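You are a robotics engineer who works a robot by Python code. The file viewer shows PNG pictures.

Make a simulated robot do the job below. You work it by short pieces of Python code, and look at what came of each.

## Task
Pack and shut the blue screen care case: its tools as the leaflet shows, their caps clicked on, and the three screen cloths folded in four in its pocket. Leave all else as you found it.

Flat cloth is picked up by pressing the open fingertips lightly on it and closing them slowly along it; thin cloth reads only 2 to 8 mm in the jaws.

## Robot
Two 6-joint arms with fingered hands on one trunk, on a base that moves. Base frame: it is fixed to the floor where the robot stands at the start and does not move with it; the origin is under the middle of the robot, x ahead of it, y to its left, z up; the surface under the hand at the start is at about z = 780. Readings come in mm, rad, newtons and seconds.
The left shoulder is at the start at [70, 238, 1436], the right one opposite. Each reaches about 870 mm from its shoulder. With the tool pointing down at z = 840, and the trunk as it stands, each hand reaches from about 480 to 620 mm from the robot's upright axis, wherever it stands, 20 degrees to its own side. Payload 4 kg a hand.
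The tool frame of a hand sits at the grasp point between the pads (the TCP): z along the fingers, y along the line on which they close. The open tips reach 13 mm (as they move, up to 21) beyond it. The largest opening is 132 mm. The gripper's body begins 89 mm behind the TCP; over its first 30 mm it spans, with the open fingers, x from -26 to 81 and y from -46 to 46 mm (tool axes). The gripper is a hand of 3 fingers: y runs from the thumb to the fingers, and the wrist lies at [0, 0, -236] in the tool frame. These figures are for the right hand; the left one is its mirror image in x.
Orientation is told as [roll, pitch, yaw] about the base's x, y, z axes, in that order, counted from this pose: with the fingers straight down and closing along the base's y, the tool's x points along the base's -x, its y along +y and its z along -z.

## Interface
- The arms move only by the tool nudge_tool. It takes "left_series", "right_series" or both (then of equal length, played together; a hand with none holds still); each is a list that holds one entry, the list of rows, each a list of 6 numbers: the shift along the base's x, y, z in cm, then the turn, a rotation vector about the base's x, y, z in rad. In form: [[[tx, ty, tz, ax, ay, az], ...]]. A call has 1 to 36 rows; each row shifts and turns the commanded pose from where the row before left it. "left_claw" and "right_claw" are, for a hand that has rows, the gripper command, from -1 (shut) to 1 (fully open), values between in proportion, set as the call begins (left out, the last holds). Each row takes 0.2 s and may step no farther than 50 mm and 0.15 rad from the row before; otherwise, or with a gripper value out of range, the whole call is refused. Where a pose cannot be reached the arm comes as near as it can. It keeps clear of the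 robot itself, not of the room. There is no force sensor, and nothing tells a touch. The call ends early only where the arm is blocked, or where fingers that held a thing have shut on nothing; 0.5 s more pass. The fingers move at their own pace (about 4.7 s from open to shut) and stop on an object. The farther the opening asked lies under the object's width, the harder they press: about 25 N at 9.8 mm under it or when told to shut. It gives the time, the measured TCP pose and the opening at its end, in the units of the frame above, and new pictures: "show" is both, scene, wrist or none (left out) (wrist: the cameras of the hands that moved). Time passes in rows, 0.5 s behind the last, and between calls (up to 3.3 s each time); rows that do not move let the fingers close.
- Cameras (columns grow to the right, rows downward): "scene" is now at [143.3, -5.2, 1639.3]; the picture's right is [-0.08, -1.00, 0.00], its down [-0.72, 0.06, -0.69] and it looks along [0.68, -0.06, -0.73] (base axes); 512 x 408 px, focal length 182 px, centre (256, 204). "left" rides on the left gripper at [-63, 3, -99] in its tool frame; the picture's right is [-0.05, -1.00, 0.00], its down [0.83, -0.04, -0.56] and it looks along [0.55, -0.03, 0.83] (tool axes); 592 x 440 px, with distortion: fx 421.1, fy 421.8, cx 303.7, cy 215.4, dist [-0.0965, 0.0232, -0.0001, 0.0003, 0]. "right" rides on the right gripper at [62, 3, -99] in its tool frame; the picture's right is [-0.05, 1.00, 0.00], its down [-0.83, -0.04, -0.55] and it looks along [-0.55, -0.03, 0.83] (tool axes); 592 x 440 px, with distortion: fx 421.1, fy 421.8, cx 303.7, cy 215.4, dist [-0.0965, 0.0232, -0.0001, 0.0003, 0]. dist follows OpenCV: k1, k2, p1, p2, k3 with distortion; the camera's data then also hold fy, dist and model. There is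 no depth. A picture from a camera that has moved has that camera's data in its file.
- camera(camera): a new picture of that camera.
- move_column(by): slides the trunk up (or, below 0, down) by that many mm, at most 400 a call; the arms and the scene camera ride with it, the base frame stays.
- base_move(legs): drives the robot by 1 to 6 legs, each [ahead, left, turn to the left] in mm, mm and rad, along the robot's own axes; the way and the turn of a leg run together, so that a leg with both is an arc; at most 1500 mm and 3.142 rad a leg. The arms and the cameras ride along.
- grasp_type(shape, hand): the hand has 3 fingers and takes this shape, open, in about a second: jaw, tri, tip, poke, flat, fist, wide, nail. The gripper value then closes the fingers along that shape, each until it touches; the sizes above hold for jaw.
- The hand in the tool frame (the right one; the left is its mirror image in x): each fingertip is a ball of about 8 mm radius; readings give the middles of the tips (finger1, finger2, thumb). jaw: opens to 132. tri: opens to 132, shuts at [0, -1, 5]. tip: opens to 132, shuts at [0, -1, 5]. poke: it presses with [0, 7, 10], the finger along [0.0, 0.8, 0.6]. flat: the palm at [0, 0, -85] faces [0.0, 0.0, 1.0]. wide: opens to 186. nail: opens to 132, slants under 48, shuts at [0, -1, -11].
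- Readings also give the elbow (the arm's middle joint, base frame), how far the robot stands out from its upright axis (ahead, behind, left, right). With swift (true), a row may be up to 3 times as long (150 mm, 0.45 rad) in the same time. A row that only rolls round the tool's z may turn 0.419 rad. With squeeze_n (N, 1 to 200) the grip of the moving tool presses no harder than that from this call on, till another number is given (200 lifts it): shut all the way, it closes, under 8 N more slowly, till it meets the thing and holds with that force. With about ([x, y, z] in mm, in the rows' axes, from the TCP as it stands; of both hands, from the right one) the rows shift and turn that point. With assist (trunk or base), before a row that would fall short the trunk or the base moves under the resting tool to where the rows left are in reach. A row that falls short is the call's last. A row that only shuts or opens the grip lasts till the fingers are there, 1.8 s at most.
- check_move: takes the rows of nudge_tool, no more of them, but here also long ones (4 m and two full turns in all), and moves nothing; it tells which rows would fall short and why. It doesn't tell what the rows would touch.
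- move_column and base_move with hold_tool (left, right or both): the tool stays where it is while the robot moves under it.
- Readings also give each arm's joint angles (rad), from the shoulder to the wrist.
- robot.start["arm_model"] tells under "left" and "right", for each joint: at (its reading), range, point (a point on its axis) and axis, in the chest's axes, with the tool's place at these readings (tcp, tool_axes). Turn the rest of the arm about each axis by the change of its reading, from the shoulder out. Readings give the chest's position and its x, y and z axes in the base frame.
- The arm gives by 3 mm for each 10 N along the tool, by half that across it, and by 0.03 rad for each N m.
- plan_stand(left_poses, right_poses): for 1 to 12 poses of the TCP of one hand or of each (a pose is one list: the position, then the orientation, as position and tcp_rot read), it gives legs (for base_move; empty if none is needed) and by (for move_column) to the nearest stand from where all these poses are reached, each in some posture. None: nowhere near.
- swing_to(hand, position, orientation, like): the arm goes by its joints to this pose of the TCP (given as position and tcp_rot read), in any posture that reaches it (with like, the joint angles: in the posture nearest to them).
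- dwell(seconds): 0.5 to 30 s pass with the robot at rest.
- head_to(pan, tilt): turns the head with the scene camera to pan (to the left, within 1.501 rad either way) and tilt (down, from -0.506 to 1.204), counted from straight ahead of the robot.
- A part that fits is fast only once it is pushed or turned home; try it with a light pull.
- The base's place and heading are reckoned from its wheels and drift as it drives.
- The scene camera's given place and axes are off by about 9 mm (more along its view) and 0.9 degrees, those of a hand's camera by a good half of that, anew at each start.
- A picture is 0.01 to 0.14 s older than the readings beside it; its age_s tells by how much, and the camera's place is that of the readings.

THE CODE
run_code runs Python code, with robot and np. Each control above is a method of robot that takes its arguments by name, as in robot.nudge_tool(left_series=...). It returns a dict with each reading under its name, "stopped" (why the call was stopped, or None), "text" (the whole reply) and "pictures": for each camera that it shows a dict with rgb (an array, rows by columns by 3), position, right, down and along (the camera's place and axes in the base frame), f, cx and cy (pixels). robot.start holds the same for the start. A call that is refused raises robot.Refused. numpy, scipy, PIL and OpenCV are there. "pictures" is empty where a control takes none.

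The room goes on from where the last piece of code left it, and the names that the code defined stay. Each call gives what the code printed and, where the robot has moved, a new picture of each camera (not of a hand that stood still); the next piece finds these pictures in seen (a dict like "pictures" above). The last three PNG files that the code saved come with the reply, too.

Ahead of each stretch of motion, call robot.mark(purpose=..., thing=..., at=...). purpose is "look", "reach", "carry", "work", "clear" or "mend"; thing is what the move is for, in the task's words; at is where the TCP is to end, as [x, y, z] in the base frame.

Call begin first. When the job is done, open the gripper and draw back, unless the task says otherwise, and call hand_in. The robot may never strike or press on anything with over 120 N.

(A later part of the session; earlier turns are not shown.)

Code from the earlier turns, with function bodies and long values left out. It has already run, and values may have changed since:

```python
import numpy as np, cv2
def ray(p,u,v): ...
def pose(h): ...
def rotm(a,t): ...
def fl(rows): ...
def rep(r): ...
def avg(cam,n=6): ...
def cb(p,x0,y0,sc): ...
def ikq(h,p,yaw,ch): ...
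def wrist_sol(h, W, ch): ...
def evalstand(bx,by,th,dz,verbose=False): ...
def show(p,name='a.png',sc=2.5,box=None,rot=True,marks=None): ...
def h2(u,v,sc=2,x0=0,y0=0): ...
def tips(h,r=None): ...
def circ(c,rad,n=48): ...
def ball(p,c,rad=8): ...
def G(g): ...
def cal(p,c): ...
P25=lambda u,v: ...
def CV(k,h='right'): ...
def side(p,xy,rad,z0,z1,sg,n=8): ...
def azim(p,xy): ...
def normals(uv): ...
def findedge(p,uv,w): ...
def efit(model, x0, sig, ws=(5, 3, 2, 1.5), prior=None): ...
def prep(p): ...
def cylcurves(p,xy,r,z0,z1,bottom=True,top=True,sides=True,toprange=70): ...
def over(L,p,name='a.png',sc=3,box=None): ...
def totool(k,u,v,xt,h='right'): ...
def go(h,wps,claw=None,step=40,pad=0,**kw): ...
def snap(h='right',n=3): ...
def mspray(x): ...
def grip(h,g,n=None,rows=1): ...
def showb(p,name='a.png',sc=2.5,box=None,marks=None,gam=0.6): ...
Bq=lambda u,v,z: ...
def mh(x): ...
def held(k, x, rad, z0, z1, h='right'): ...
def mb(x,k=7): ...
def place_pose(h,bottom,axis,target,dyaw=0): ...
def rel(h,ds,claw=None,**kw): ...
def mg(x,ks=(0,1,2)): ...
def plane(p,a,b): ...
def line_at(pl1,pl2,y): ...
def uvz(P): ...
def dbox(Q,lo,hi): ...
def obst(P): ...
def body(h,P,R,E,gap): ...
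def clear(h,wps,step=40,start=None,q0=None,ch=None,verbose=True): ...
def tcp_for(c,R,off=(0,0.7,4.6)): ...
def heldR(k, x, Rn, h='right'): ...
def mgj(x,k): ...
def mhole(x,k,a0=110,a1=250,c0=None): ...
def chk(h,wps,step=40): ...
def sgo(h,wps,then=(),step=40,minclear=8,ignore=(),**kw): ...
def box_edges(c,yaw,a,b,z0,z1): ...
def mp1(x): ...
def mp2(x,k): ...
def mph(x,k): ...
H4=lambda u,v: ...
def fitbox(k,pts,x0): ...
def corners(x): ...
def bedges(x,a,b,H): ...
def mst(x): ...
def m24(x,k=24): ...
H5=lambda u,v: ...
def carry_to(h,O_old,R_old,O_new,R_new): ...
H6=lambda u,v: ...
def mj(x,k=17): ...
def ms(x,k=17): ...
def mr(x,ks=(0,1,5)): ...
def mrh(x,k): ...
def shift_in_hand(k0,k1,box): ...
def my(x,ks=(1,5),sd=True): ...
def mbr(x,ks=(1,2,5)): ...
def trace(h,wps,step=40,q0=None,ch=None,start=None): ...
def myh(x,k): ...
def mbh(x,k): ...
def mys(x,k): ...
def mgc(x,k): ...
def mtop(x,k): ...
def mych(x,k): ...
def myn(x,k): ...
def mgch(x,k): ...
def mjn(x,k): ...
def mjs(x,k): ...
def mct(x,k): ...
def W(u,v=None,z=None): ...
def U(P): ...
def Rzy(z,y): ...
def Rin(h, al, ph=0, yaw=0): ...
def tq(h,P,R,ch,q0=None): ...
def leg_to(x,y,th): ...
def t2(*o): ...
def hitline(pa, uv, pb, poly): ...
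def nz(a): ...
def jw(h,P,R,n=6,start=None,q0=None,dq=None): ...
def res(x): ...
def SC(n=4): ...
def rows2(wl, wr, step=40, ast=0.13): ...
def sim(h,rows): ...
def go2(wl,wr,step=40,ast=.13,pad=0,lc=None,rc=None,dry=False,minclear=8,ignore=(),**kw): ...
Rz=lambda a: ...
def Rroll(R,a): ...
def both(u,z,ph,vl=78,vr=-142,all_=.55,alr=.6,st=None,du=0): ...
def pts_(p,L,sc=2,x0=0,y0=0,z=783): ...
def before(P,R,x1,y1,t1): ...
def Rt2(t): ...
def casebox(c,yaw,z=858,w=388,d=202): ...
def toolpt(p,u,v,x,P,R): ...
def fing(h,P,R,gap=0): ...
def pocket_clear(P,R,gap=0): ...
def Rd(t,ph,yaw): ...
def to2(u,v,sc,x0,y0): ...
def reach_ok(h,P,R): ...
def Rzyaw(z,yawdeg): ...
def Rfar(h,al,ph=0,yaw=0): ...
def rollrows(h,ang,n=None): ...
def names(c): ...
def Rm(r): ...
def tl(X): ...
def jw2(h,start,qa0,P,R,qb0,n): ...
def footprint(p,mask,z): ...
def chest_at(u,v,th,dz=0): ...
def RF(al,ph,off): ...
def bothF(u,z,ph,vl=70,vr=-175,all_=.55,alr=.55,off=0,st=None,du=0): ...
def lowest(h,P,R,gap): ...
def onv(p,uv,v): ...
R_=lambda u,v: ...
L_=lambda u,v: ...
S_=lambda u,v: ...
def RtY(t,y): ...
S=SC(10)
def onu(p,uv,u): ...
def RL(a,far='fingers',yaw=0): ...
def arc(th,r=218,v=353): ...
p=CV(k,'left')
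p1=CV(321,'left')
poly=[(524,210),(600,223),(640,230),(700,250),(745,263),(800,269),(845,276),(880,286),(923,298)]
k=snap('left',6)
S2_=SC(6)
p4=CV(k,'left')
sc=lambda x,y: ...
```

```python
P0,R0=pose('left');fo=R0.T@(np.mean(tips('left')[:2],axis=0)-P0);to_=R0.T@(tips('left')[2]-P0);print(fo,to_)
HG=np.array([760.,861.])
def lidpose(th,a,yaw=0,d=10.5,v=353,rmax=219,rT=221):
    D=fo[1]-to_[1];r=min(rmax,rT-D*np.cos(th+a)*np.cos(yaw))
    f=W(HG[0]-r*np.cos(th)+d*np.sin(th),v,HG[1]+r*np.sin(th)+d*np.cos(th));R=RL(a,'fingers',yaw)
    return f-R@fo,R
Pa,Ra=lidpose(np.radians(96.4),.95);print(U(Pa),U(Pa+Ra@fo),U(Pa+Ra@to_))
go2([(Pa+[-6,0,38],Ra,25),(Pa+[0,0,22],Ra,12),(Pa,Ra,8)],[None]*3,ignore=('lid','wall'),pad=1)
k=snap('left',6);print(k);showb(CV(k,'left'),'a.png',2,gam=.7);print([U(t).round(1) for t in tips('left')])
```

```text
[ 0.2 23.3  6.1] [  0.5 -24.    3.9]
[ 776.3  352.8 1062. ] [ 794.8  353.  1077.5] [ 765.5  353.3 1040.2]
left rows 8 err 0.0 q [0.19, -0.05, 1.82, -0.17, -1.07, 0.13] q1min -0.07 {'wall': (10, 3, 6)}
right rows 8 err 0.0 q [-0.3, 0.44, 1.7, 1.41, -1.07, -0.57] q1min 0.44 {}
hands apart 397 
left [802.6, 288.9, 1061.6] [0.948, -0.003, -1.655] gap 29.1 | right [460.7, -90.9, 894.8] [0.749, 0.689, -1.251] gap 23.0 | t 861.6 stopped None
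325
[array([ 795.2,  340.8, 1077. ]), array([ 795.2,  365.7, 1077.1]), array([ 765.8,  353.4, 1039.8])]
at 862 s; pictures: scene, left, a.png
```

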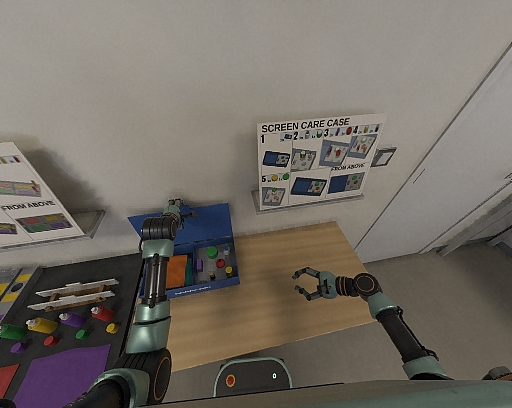

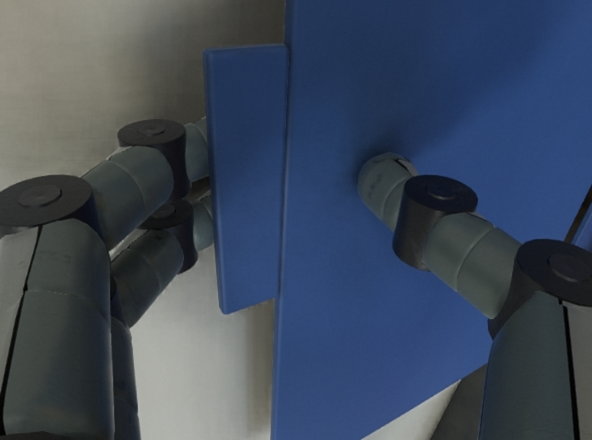

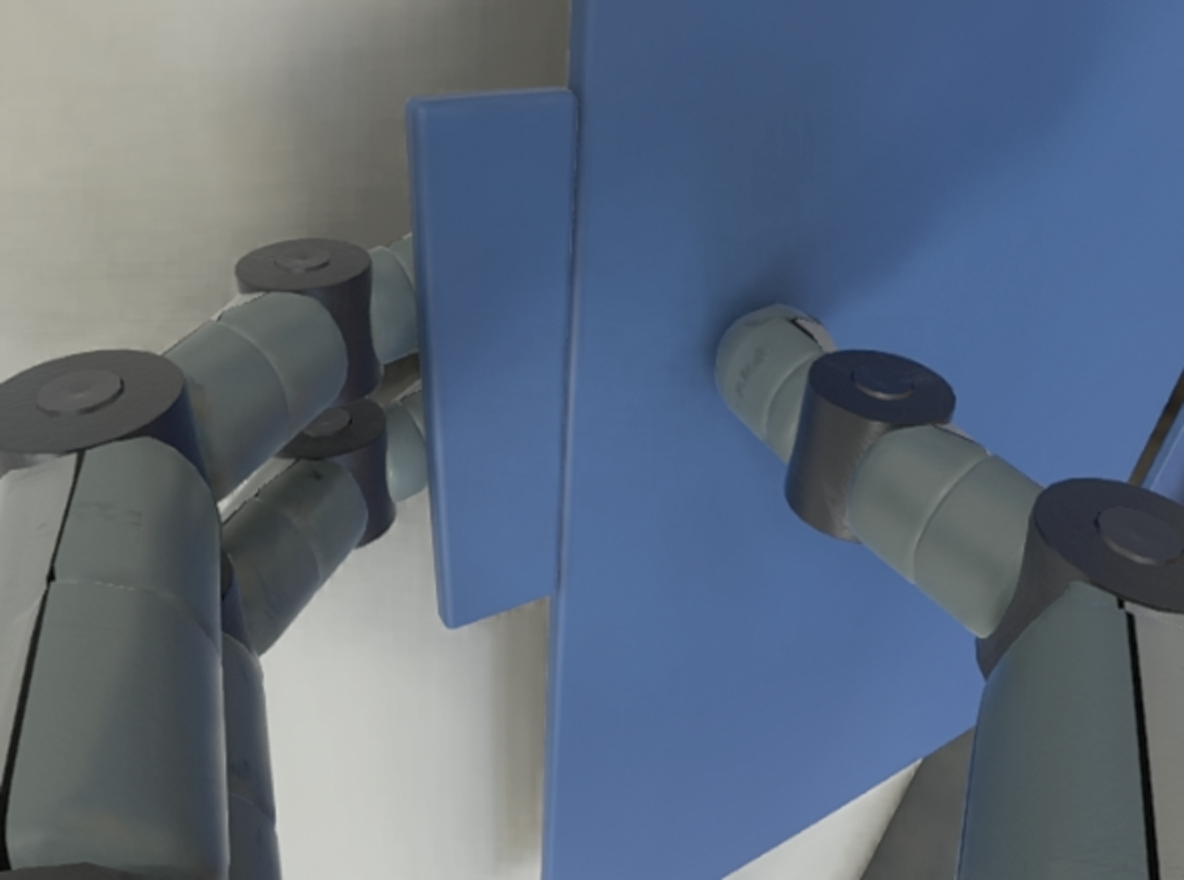

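```python
print('tabR',t2((324,584,24),(325,420,103)),'tabL',t2((324,570,408),(325,452,627)),'baseR',t2((324,675,24),(325,576,95)),'baseL',t2((324,638,393),(325,555,594)))
def yawof(th): return -.16*float(np.clip((1.55-th)/.6,0,1))
def arcw(ths,a=.95,st=40): return [(*lidpose(t,a if np.isscalar(a) else a[i],yawof(t)),st) for i,t in enumerate(ths)]
A1=arcw([1.65,1.6,1.53,1.45,1.36,1.26,1.16,1.06,.96])
robot.mark(purpose='work',thing='lid of the screen care case',at=A1[-1][0].tolist())
go2(A1,[None]*len(A1),ignore=('lid','wall'))
k=snap('left',6);print(k);showb(CV(k,'left'),'a.png',2,gam=.7)
S3_=SC(6);showb(S3_,'c.png',8,(120,200,270,320))
```

```text
tabR (array([ 785.5,  313.9, 1083.2]), [0.3, 0.3]) tabL (array([ 779.8,  390.4, 1087. ]), [0.7, 0.7]) baseR (array([ 784.7,  314.6, 1062.6]), [0.4, 0.4]) baseL (array([ 778.1,  391.3, 1069.2]), [0.9, 0.9])
left rows 9 err 0.0 q [-0.31, -0.01, 2.24, 0.02, -0.98, -0.02] q1min -0.07 {'wall': (17, 0, 6)}
right rows 9 err 0.0 q [-0.3, 0.44, 1.7, 1.41, -1.07, -0.57] q1min 0.44 {}
hands apart 381 
left [650.8, 304.0, 1031.4] [0.951, 0.0, -1.806] gap 29.4 | right [460.7, -90.8, 894.9] [0.749, 0.689, -1.251] gap 23.0 | t 863.9 stopped None
326
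at 864 s; pictures: scene, left, a.png, c.png
```

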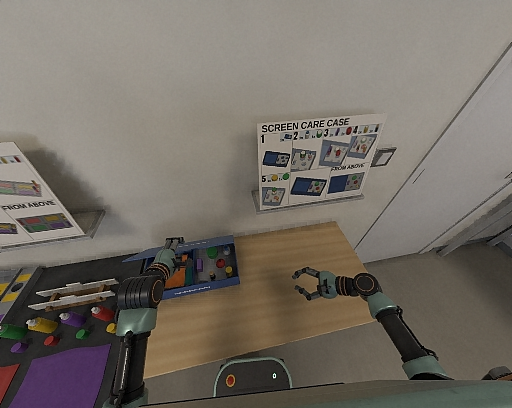

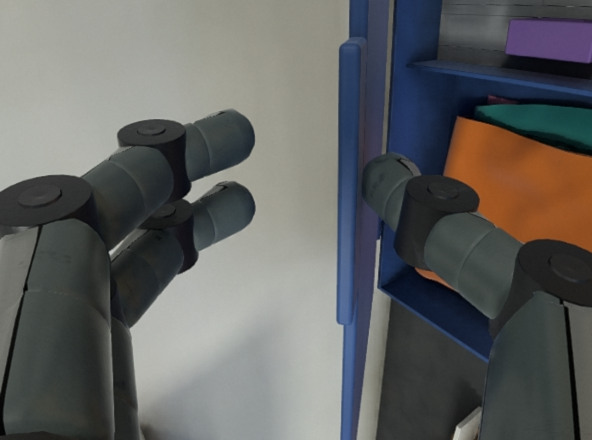

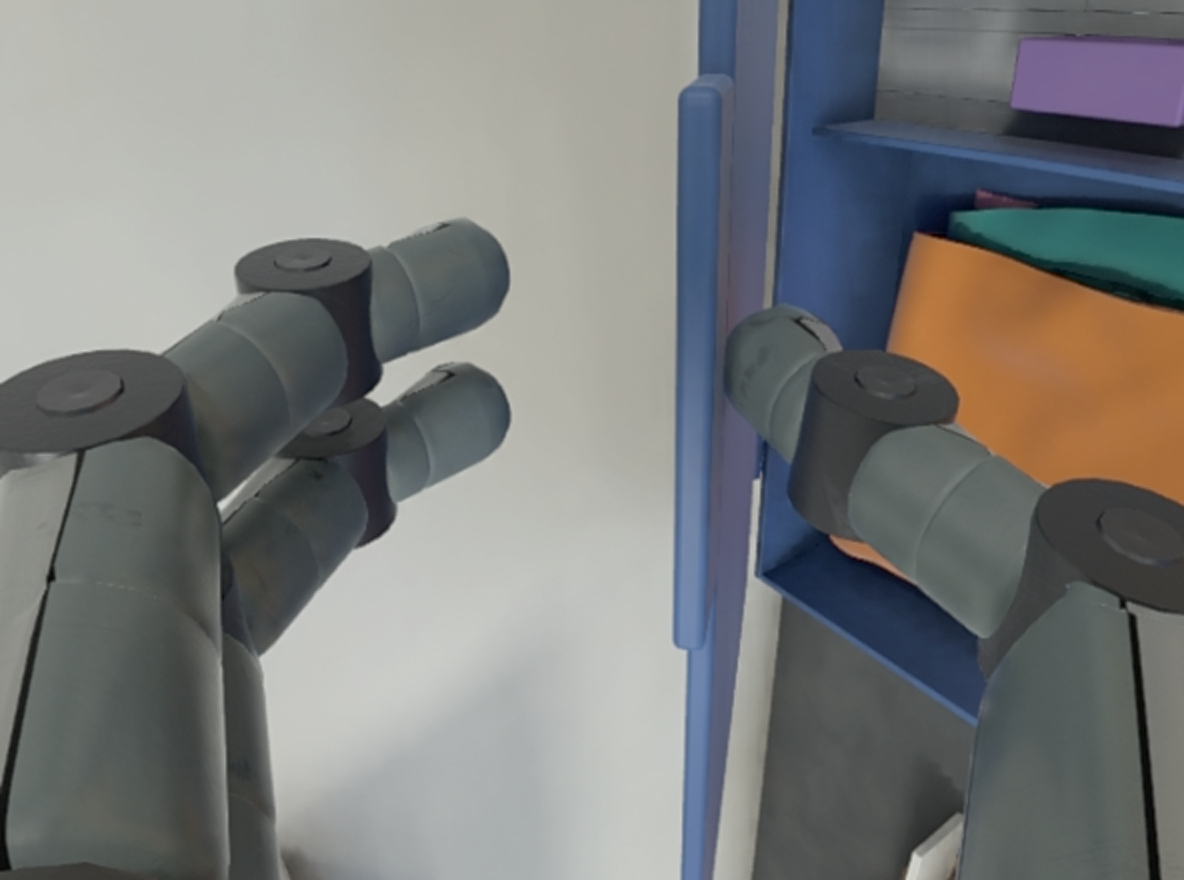

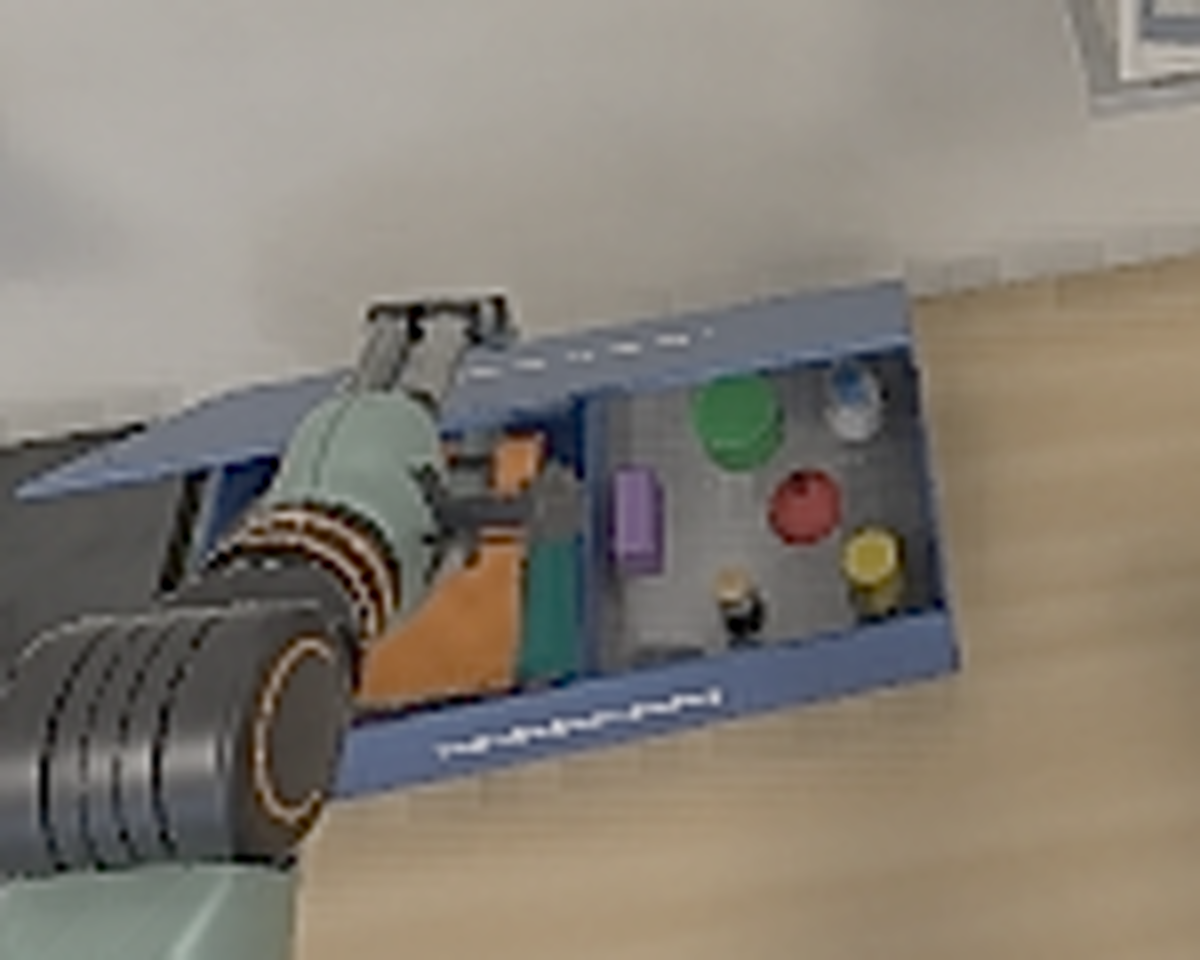

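```python
p6=CV(k,'left')
def onv(p,uv,v):
    o,d=ray(p,*h2(*uv,2,0,0));a=U(o);b=U(o+d)-a;return (a+b*(v-a[1])/b[1]).round(1)
for n,uv,v in (('tipR',(698,92),314),('tipL',(688,647),391),('baseR',(716,77),314.5)):
    X=onv(p6,uv,v);print(n,X,np.hypot(X[0]-760,X[2]-861).round(1))
T=U(tips('left')[2]);print(T,np.hypot(T[0]-760,T[2]-861))
print('backleft',t2((323,428,592),(326,758,574)),'divider',t2((323,402,113),(326,813,132)))
ths=[.85,.74,.63,.52,.41,.31,.22,.14,.08,.03,-.01]
def thumbpose(th,r,a,yaw=-.16,d=-11.5,v=353):
    f=W(HG[0]-r*np.cos(th)+d*np.sin(th),v,HG[1]+r*np.sin(th)+d*np.cos(th));R=RL(a,'fingers',yaw);return f-R@to_,R
A2=[(*thumbpose(t,r,.95),40) for t,r in zip([.74,.64,.54,.44,.34,.25,.17,.10,.05,.01,-.03],[208,212,216,218,219,220,220,220,220,220,220])]
for P,R,_ in A2[-3:]: print(U(P+R@to_).round(1),U(P+R@fo).round(1))
go2(A2,[None]*len(A2),ignore=('lid','wall'),dry=True)
```

```text
tipR [ 589.2  314.  1044.3] 250.5
tipL [ 604.9  391.  1032. ] 230.9
baseR [ 606.5  314.5 1026.5] 225.7
[ 613.1  357.  1008.4] 208.08272320938428
backleft (array([764.2, 553.4, 851.3]), [0.0, 0.0]) divider (array([755.5, 350.1, 840. ]), [0.9, 0.9])
[539.7 353.  860.5] [568.6 348.  897.7]
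[539.9 353.  851.7] [568.8 348.  888.9]
[540.4 353.  842.9] [569.4 348.  880.1]
left rows 11 err 0.0 q [-0.52, -0.06, 1.85, 0.03, -0.38, -0.1] q1min -0.08 {}
right rows 11 err 0.0 q [-0.3, 0.44, 1.69, 1.41, -1.07, -0.57] q1min 0.44 {}
hands apart 348
at 864 s; pictures: scene
```

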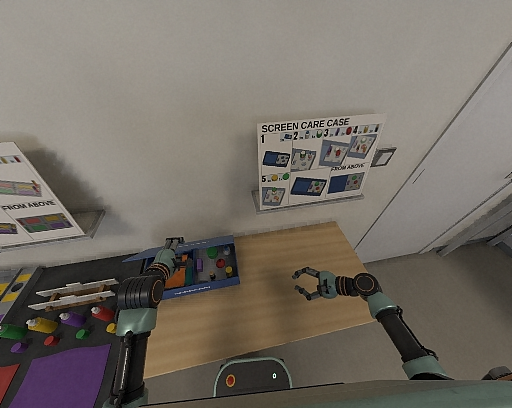

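```python
robot.mark(purpose='work',thing='lid of the screen care case',at=A2[-1][0].tolist())
go2(A2,[None]*len(A2),ignore=('lid','wall'))
k=snap('left',6);print(k);showb(CV(k,'left'),'a.png',2,gam=.7)
S4_=SC(6);showb(S4_,'c.png',8,(120,200,270,320));print([U(t).round(1) for t in tips('left')])
```

```text
left rows 11 err 0.0 q [-0.52, -0.06, 1.85, 0.03, -0.38, -0.1] q1min -0.08 {}
right rows 11 err 0.0 q [-0.3, 0.44, 1.69, 1.41, -1.07, -0.57] q1min 0.44 {}
hands apart 348 
left [578.1, 305.2, 865.5] [0.951, 0.002, -1.815] gap 28.8 | right [460.3, -90.8, 895.0] [0.749, 0.689, -1.251] gap 23.0 | t 866.5 stopped None
327
[array([567.9, 336. , 880.9]), array([571.8, 360.6, 881.1]), array([541. , 352.2, 843.4])]
at 866 s; pictures: scene, left, a.png, c.png
```

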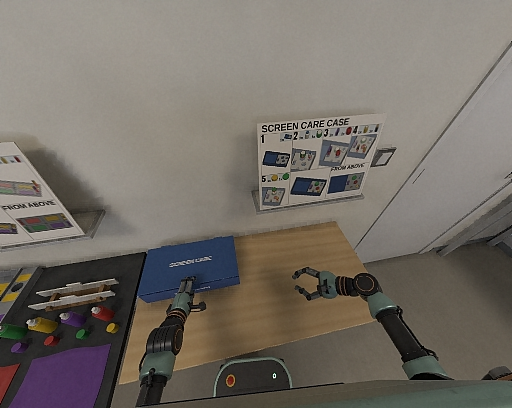

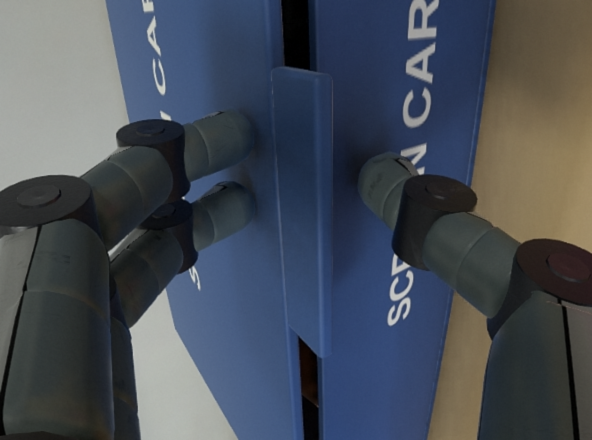

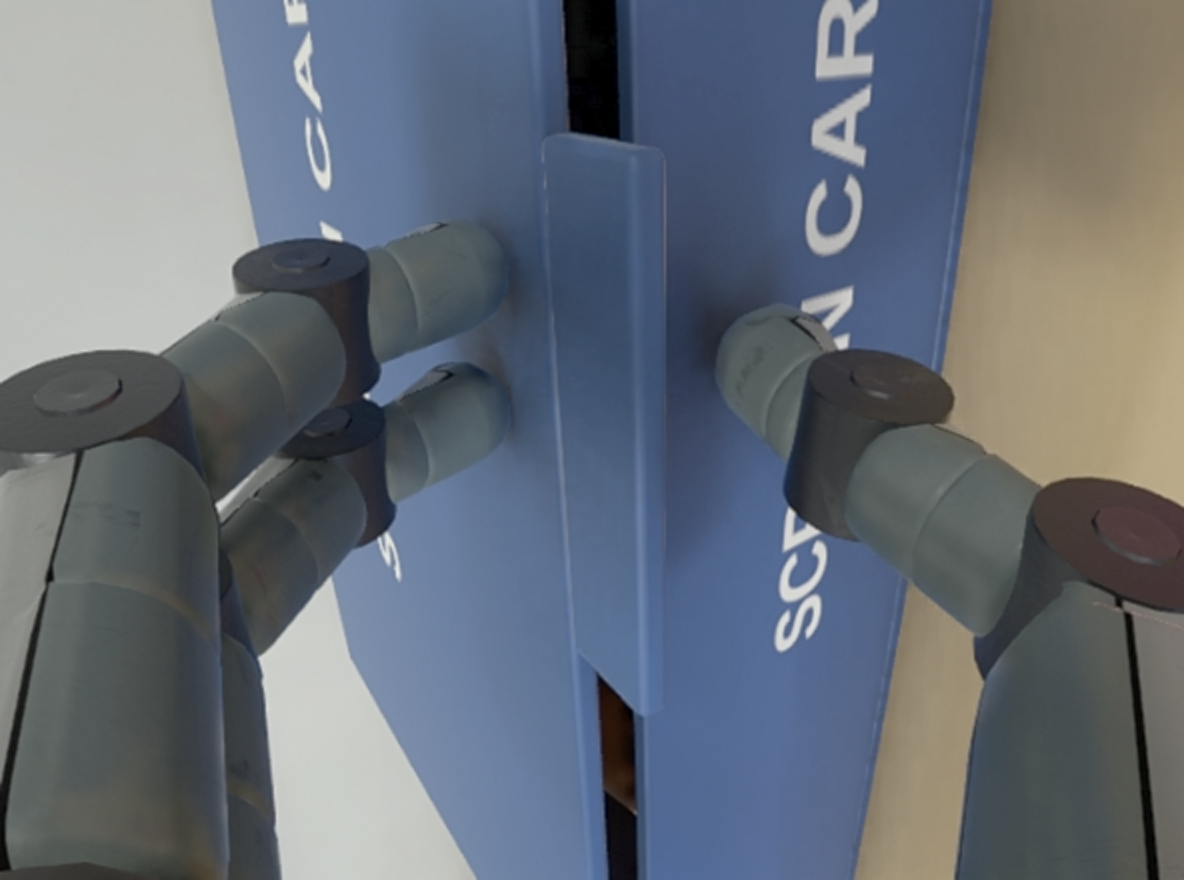

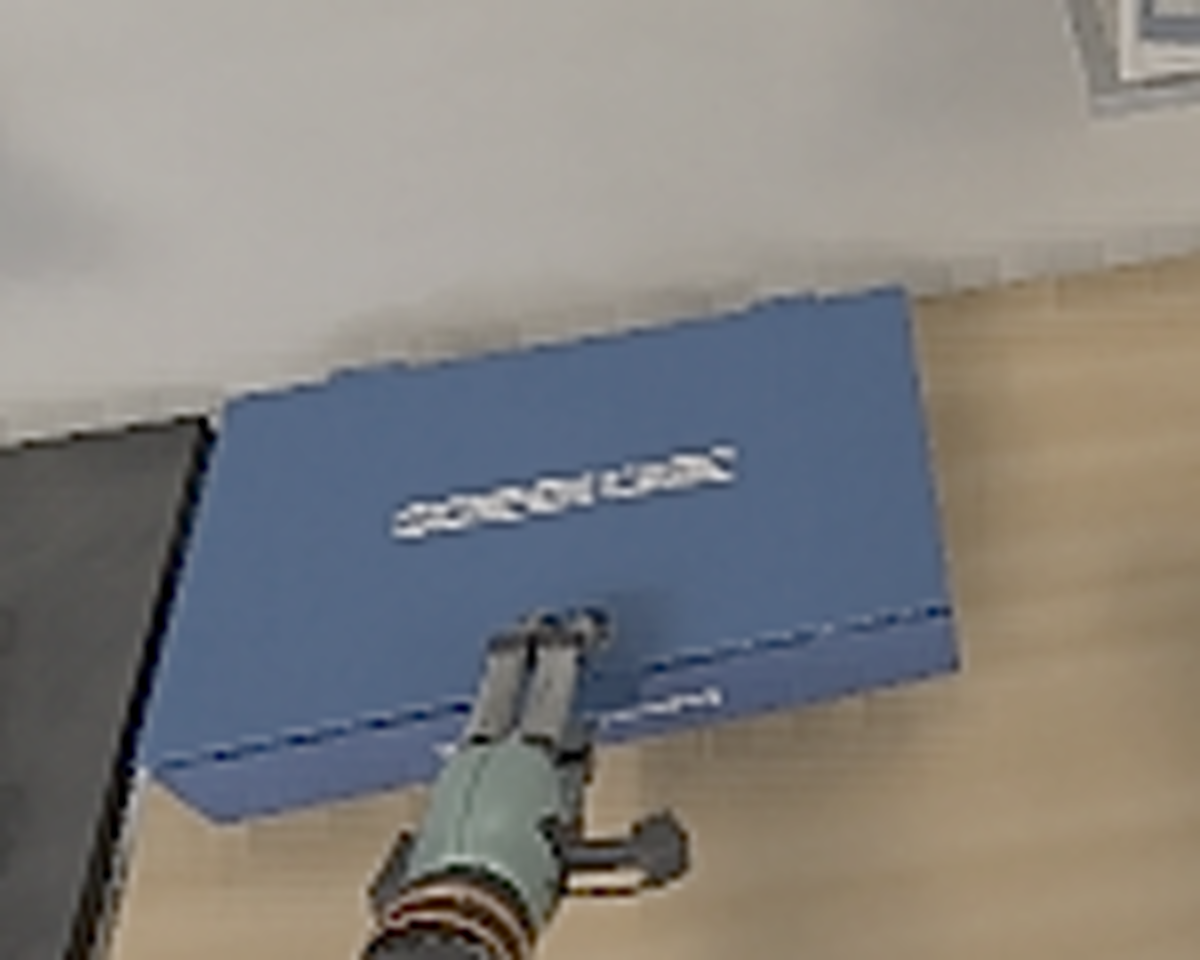

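```python
Pc,Rc=A2[-1][0].copy(),A2[-1][1].copy()
robot.mark(purpose='work',thing='lid of the screen care case',at=(Pc+[0,0,-14]).tolist())
r=robot.nudge_tool(left_series=[[[0,0,-.3,0,0,0],[0,0,-.3,0,0,0],[0,0,-.2,0,0,0]]]);rep(r)
k=snap('left',6);print(k);showb(CV(k,'left'),'a.png',2,gam=.7);print([U(t).round(1) for t in tips('left')],U(pose('left')[0]),U(Pc))
```

```text
left [577.9, 305.0, 860.3] [0.96, 0.002, -1.813] gap 31.4 | right [459.6, -90.7, 895.2] [0.751, 0.689, -1.25] gap 23.0 | t 867.5 stopped None
328
[array([567.3, 335.8, 877.6]), array([571.4, 360.3, 877.8]), array([541.8, 352.8, 837.4])] [551.3 350.8 860.3] [551.  350.8 864.7]
at 867 s; pictures: scene, left, a.png
```

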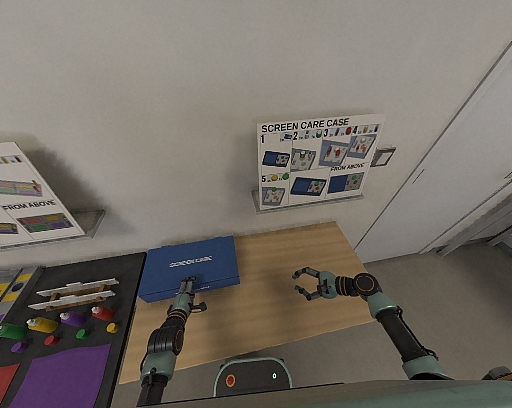

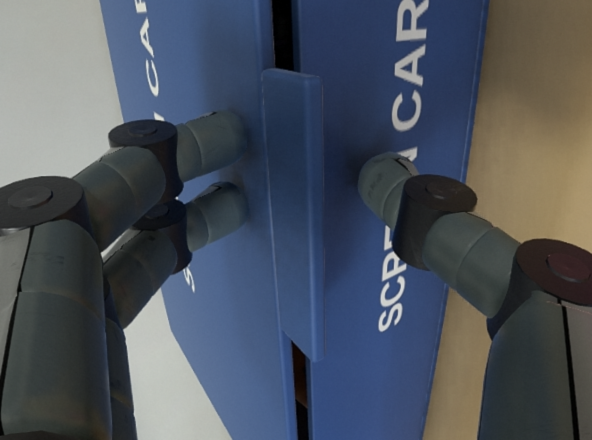

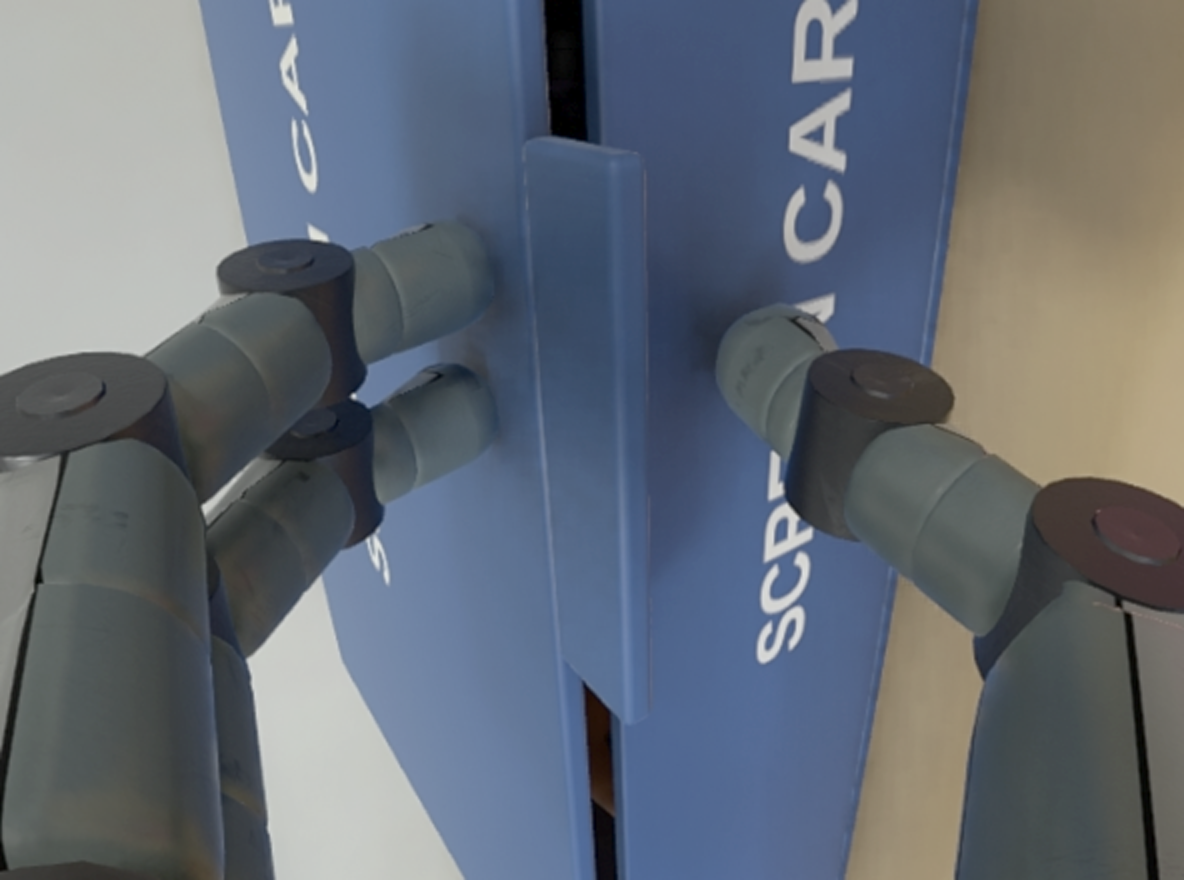

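```python
r=robot.nudge_tool(left_series=[[[0,0,-.3,0,0,0],[0,0,-.3,0,0,0]]]);rep(r)
k=snap('left',6);print(k);showb(CV(k,'left'),'a.png',2,gam=.7);print([U(t).round(1) for t in tips('left')],U(pose('left')[0]),U(Pc)[2]-14)
```

```text
left [578.3, 305.1, 855.8] [0.963, 0.002, -1.813] gap 29.4 | right [459.5, -91.0, 895.3] [0.751, 0.689, -1.25] gap 23.0 | t 868.3 stopped None
329
[array([566.9, 336.5, 871.7]), array([570.8, 359.8, 871.2]), array([542.3, 352.9, 832.9])] [551.7 350.9 855.8] 850.6967007311918
at 868 s; pictures: scene, left, a.png
```

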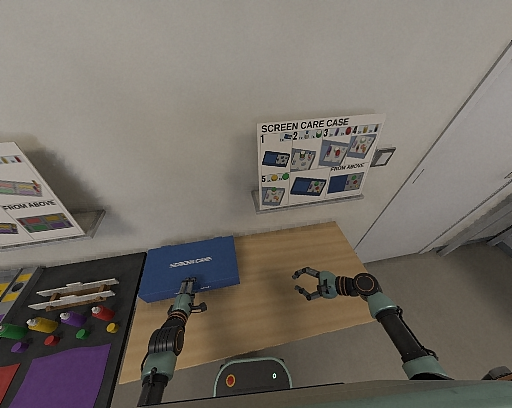

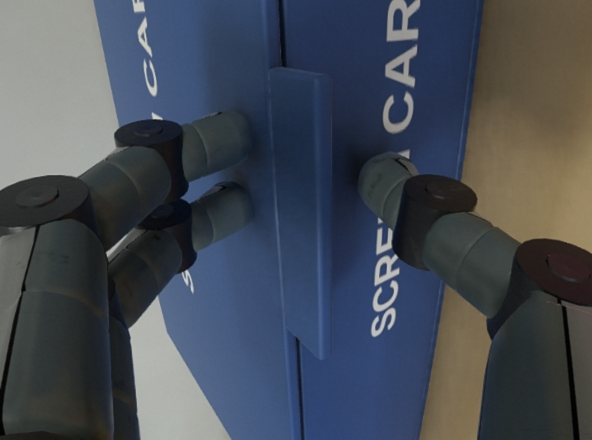

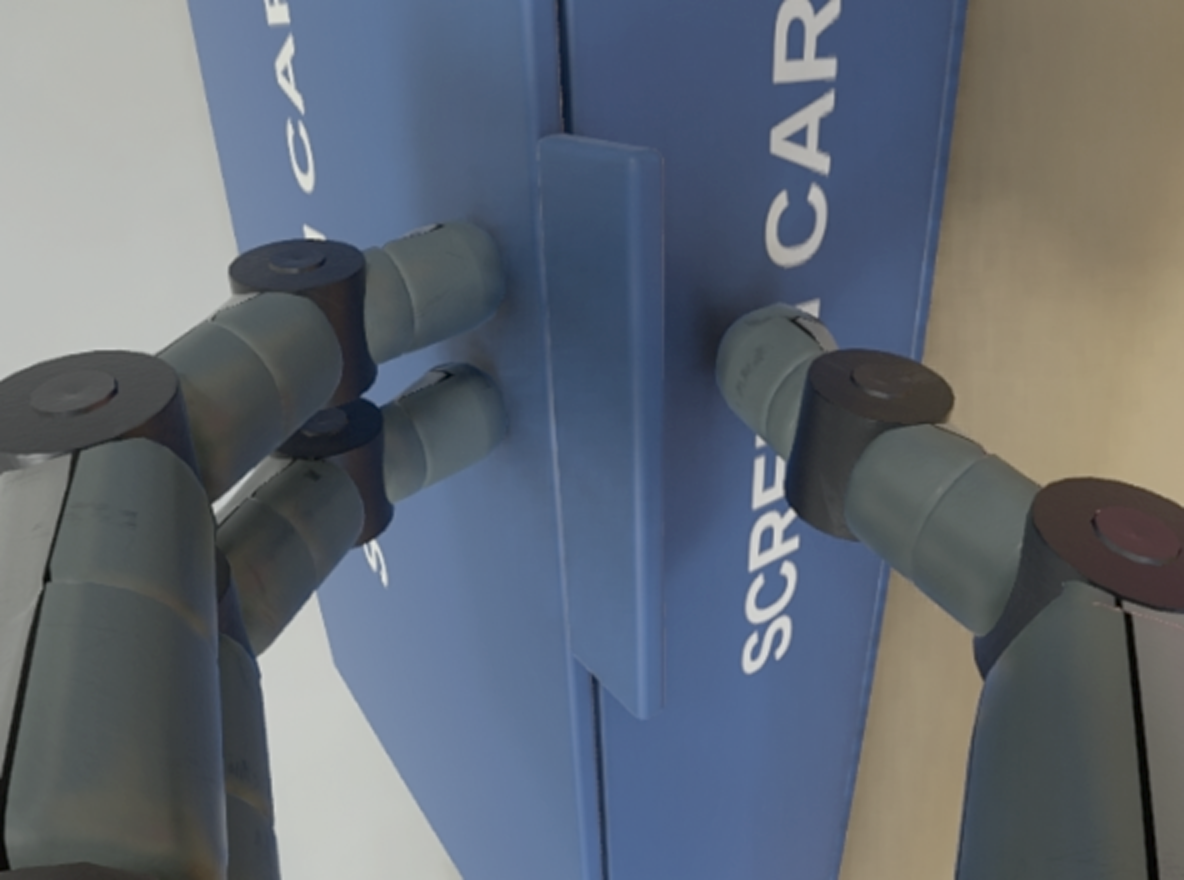

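```python
Pe=W(455,385,935);robot.mark(purpose='clear',thing='screen care case',at=Pe.tolist())
go2([(W(550,351,866),Rc,8),(W(522,352,874),Rc,15)],[None]*2,ignore=('lid','case'))
k=snap('left',6);print(k);showb(CV(k,'left'),'a.png',2,gam=.7);print([U(t).round(1) for t in tips('left')])
```

```text
left rows 4 err 0.0 q [-0.61, -0.08, 1.92, 0.05, -0.36, -0.13] q1min -0.08 {}
right rows 4 err 0.0 q [-0.3, 0.44, 1.69, 1.41, -1.07, -0.57] q1min 0.44 {}
hands apart 351 
left [548.9, 308.6, 869.5] [0.939, 0.005, -1.813] gap 28.2 | right [460.5, -90.9, 895.0] [0.749, 0.689, -1.251] gap 23.0 | t 869.7 stopped None
330
[array([537.7, 337.5, 885. ]), array([542.4, 360.3, 885.6]), array([512.2, 354.1, 846.8])]
at 870 s; pictures: scene, left, a.png
```

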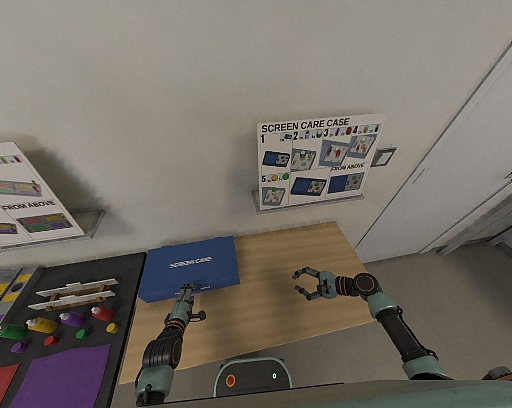

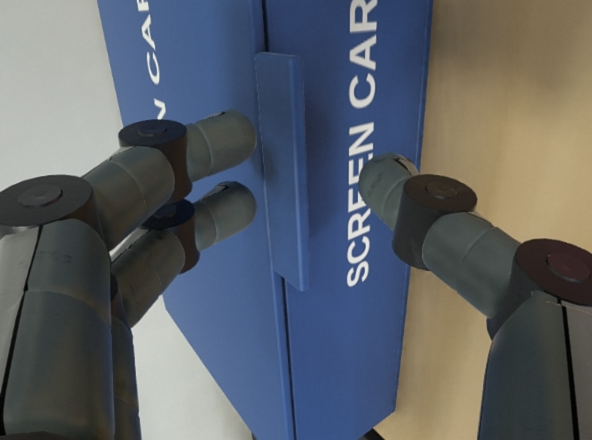

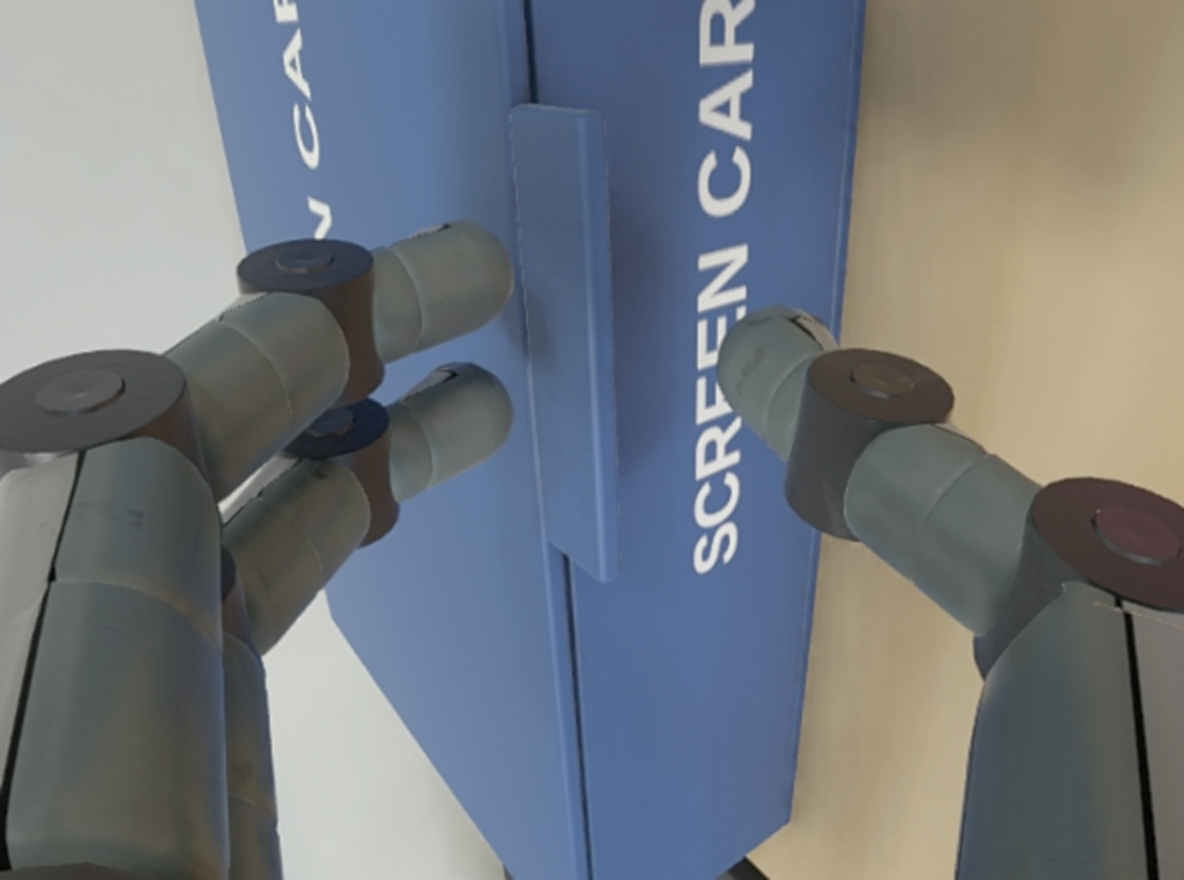

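```python
Pr,Rr=pose('right');Pe=W(470,400,965);robot.mark(purpose='clear',thing='screen care case',at=Pe.tolist())
go2([(W(495,362,900),RL(.9,'fingers',-.18),15),(Pe,RL(.7,'fingers',-.2),12)],[(Pr+[-5,0,10],Rr,15),(Pr+[-15,0,35],Rr,12)],lc=1,rc=1,ignore=('lid',),pad=6)
S5_=SC(8);showb(S5_,'b.png',2.5);showb(S5_,'c.png',8,(120,200,270,320))
pts_(S5_,dict(fr=(960,667),fl=(218,825)),8,120,200,779.5)
```

```text
left rows 16 err 0.0 q [-0.77, 0.26, 2.41, 0.08, -0.94, 0.17] q1min -0.07 {}
right rows 16 err 0.0 q [-0.38, 0.55, 1.85, 1.45, -1.02, -0.47] q1min 0.45 {}
hands apart 353 
left [500.5, 360.5, 965.1] [0.7, -0.005, -1.852] gap 131.8 | right [445.4, -90.4, 930.0] [0.749, 0.689, -1.251] gap 131.5 | t 873.9 stopped None
fr [556. 165.]; fl [560. 552.];
at 874 s; pictures: scene, right, left, b.png, c.png
```

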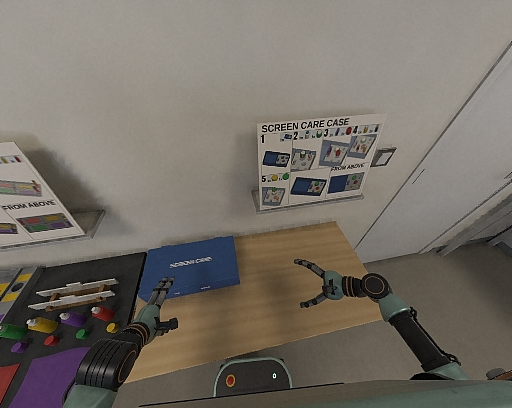

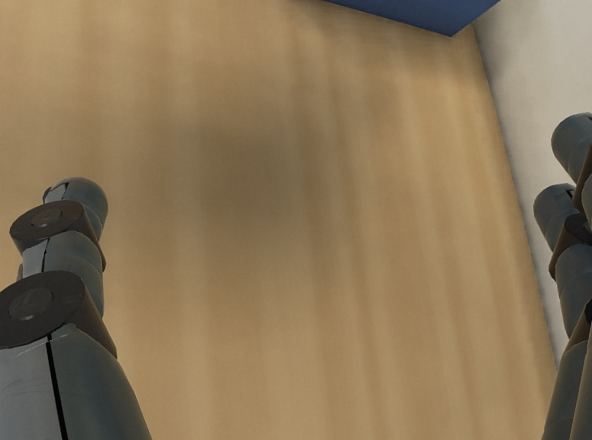

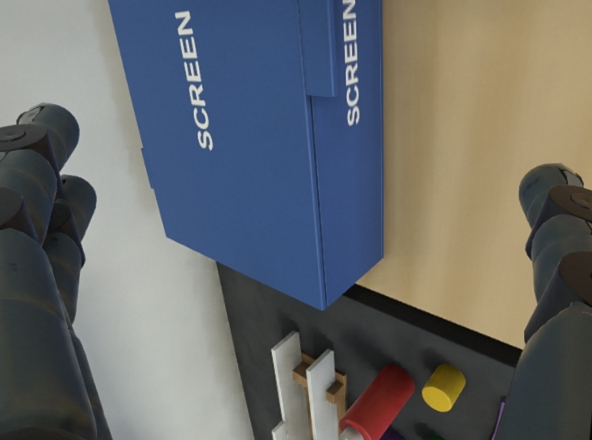

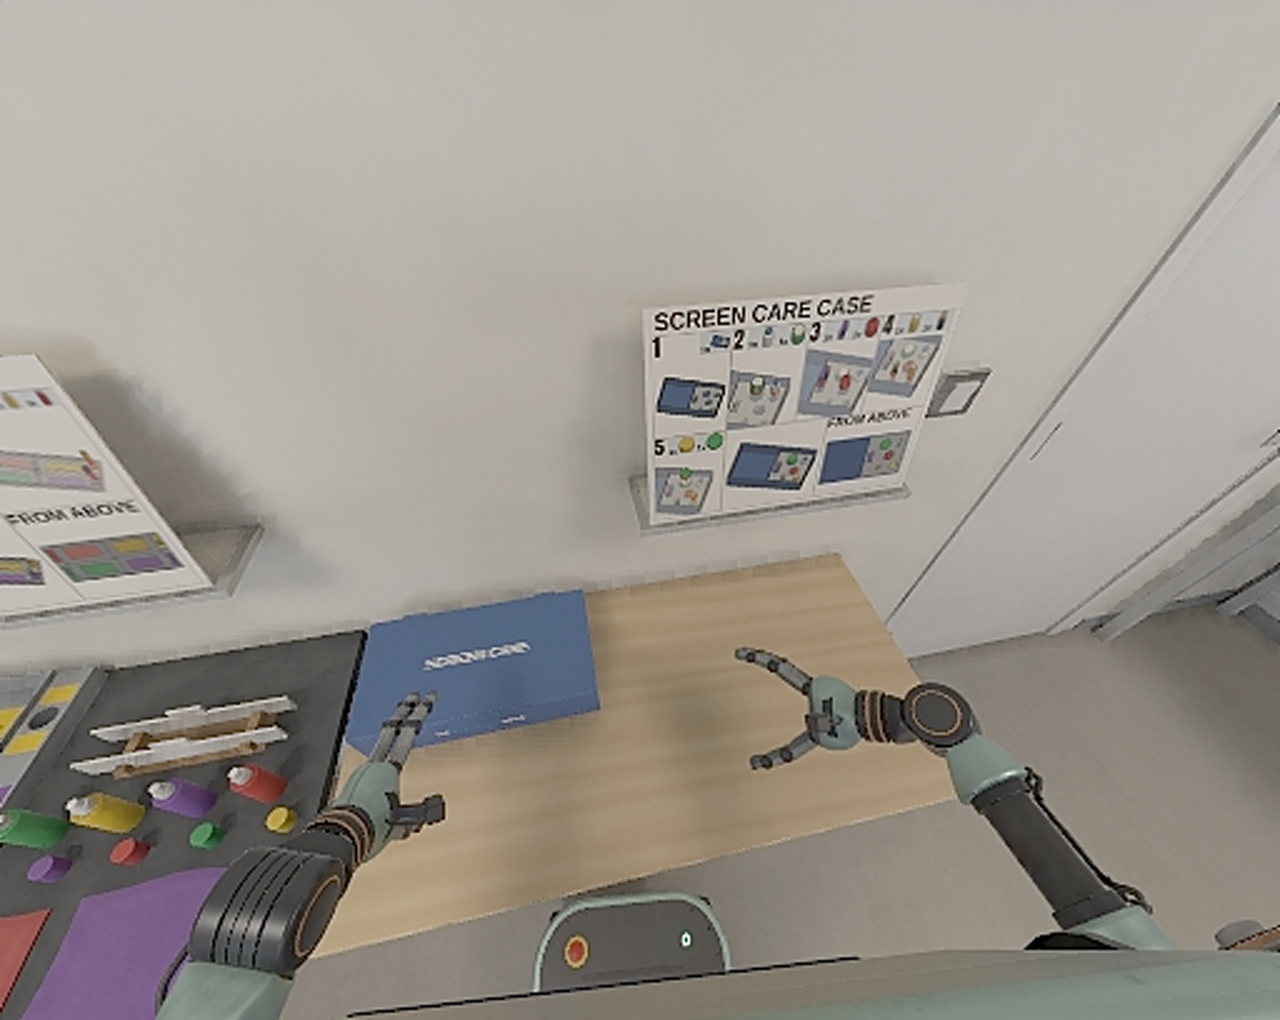

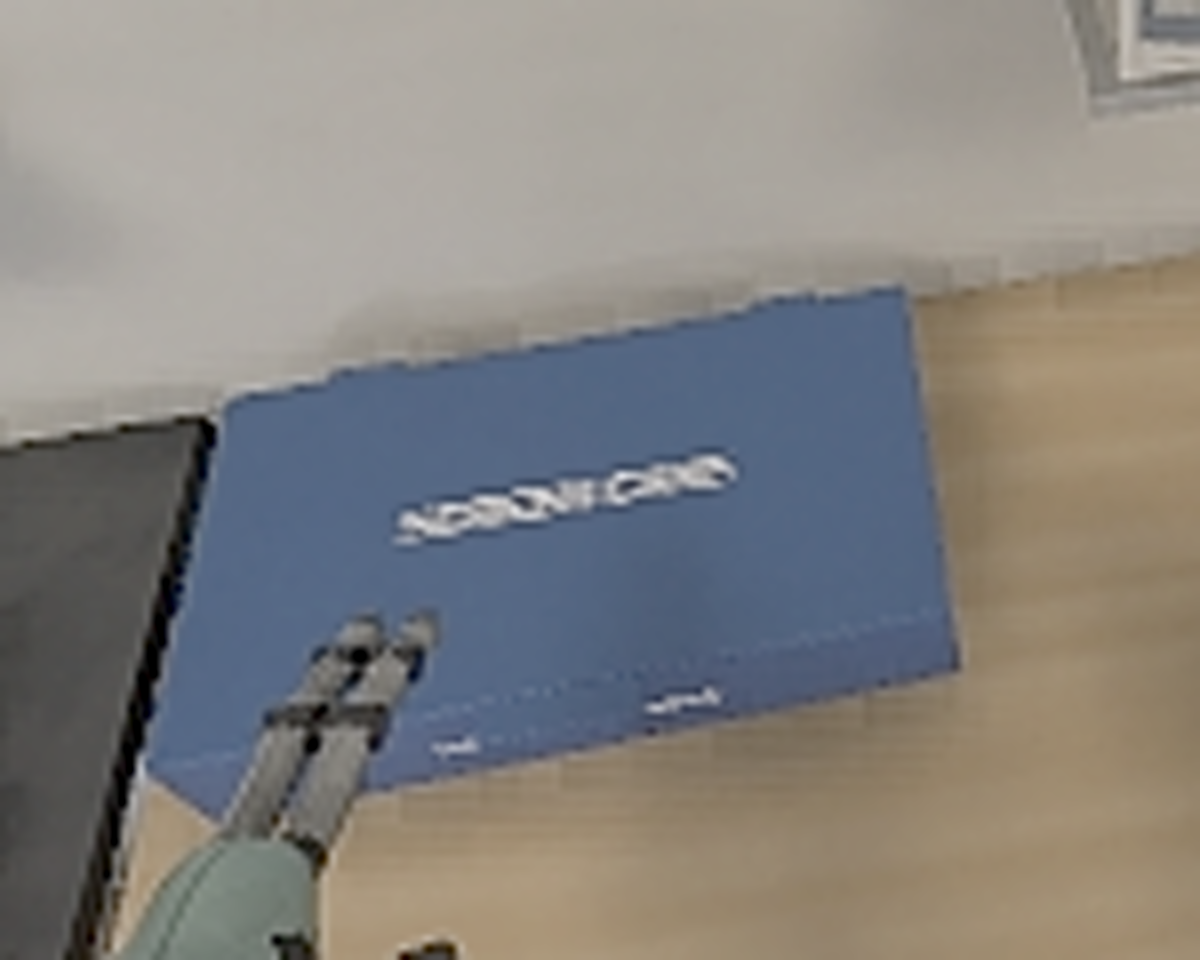

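Request:
hand_in()

```text
Handed in.
```

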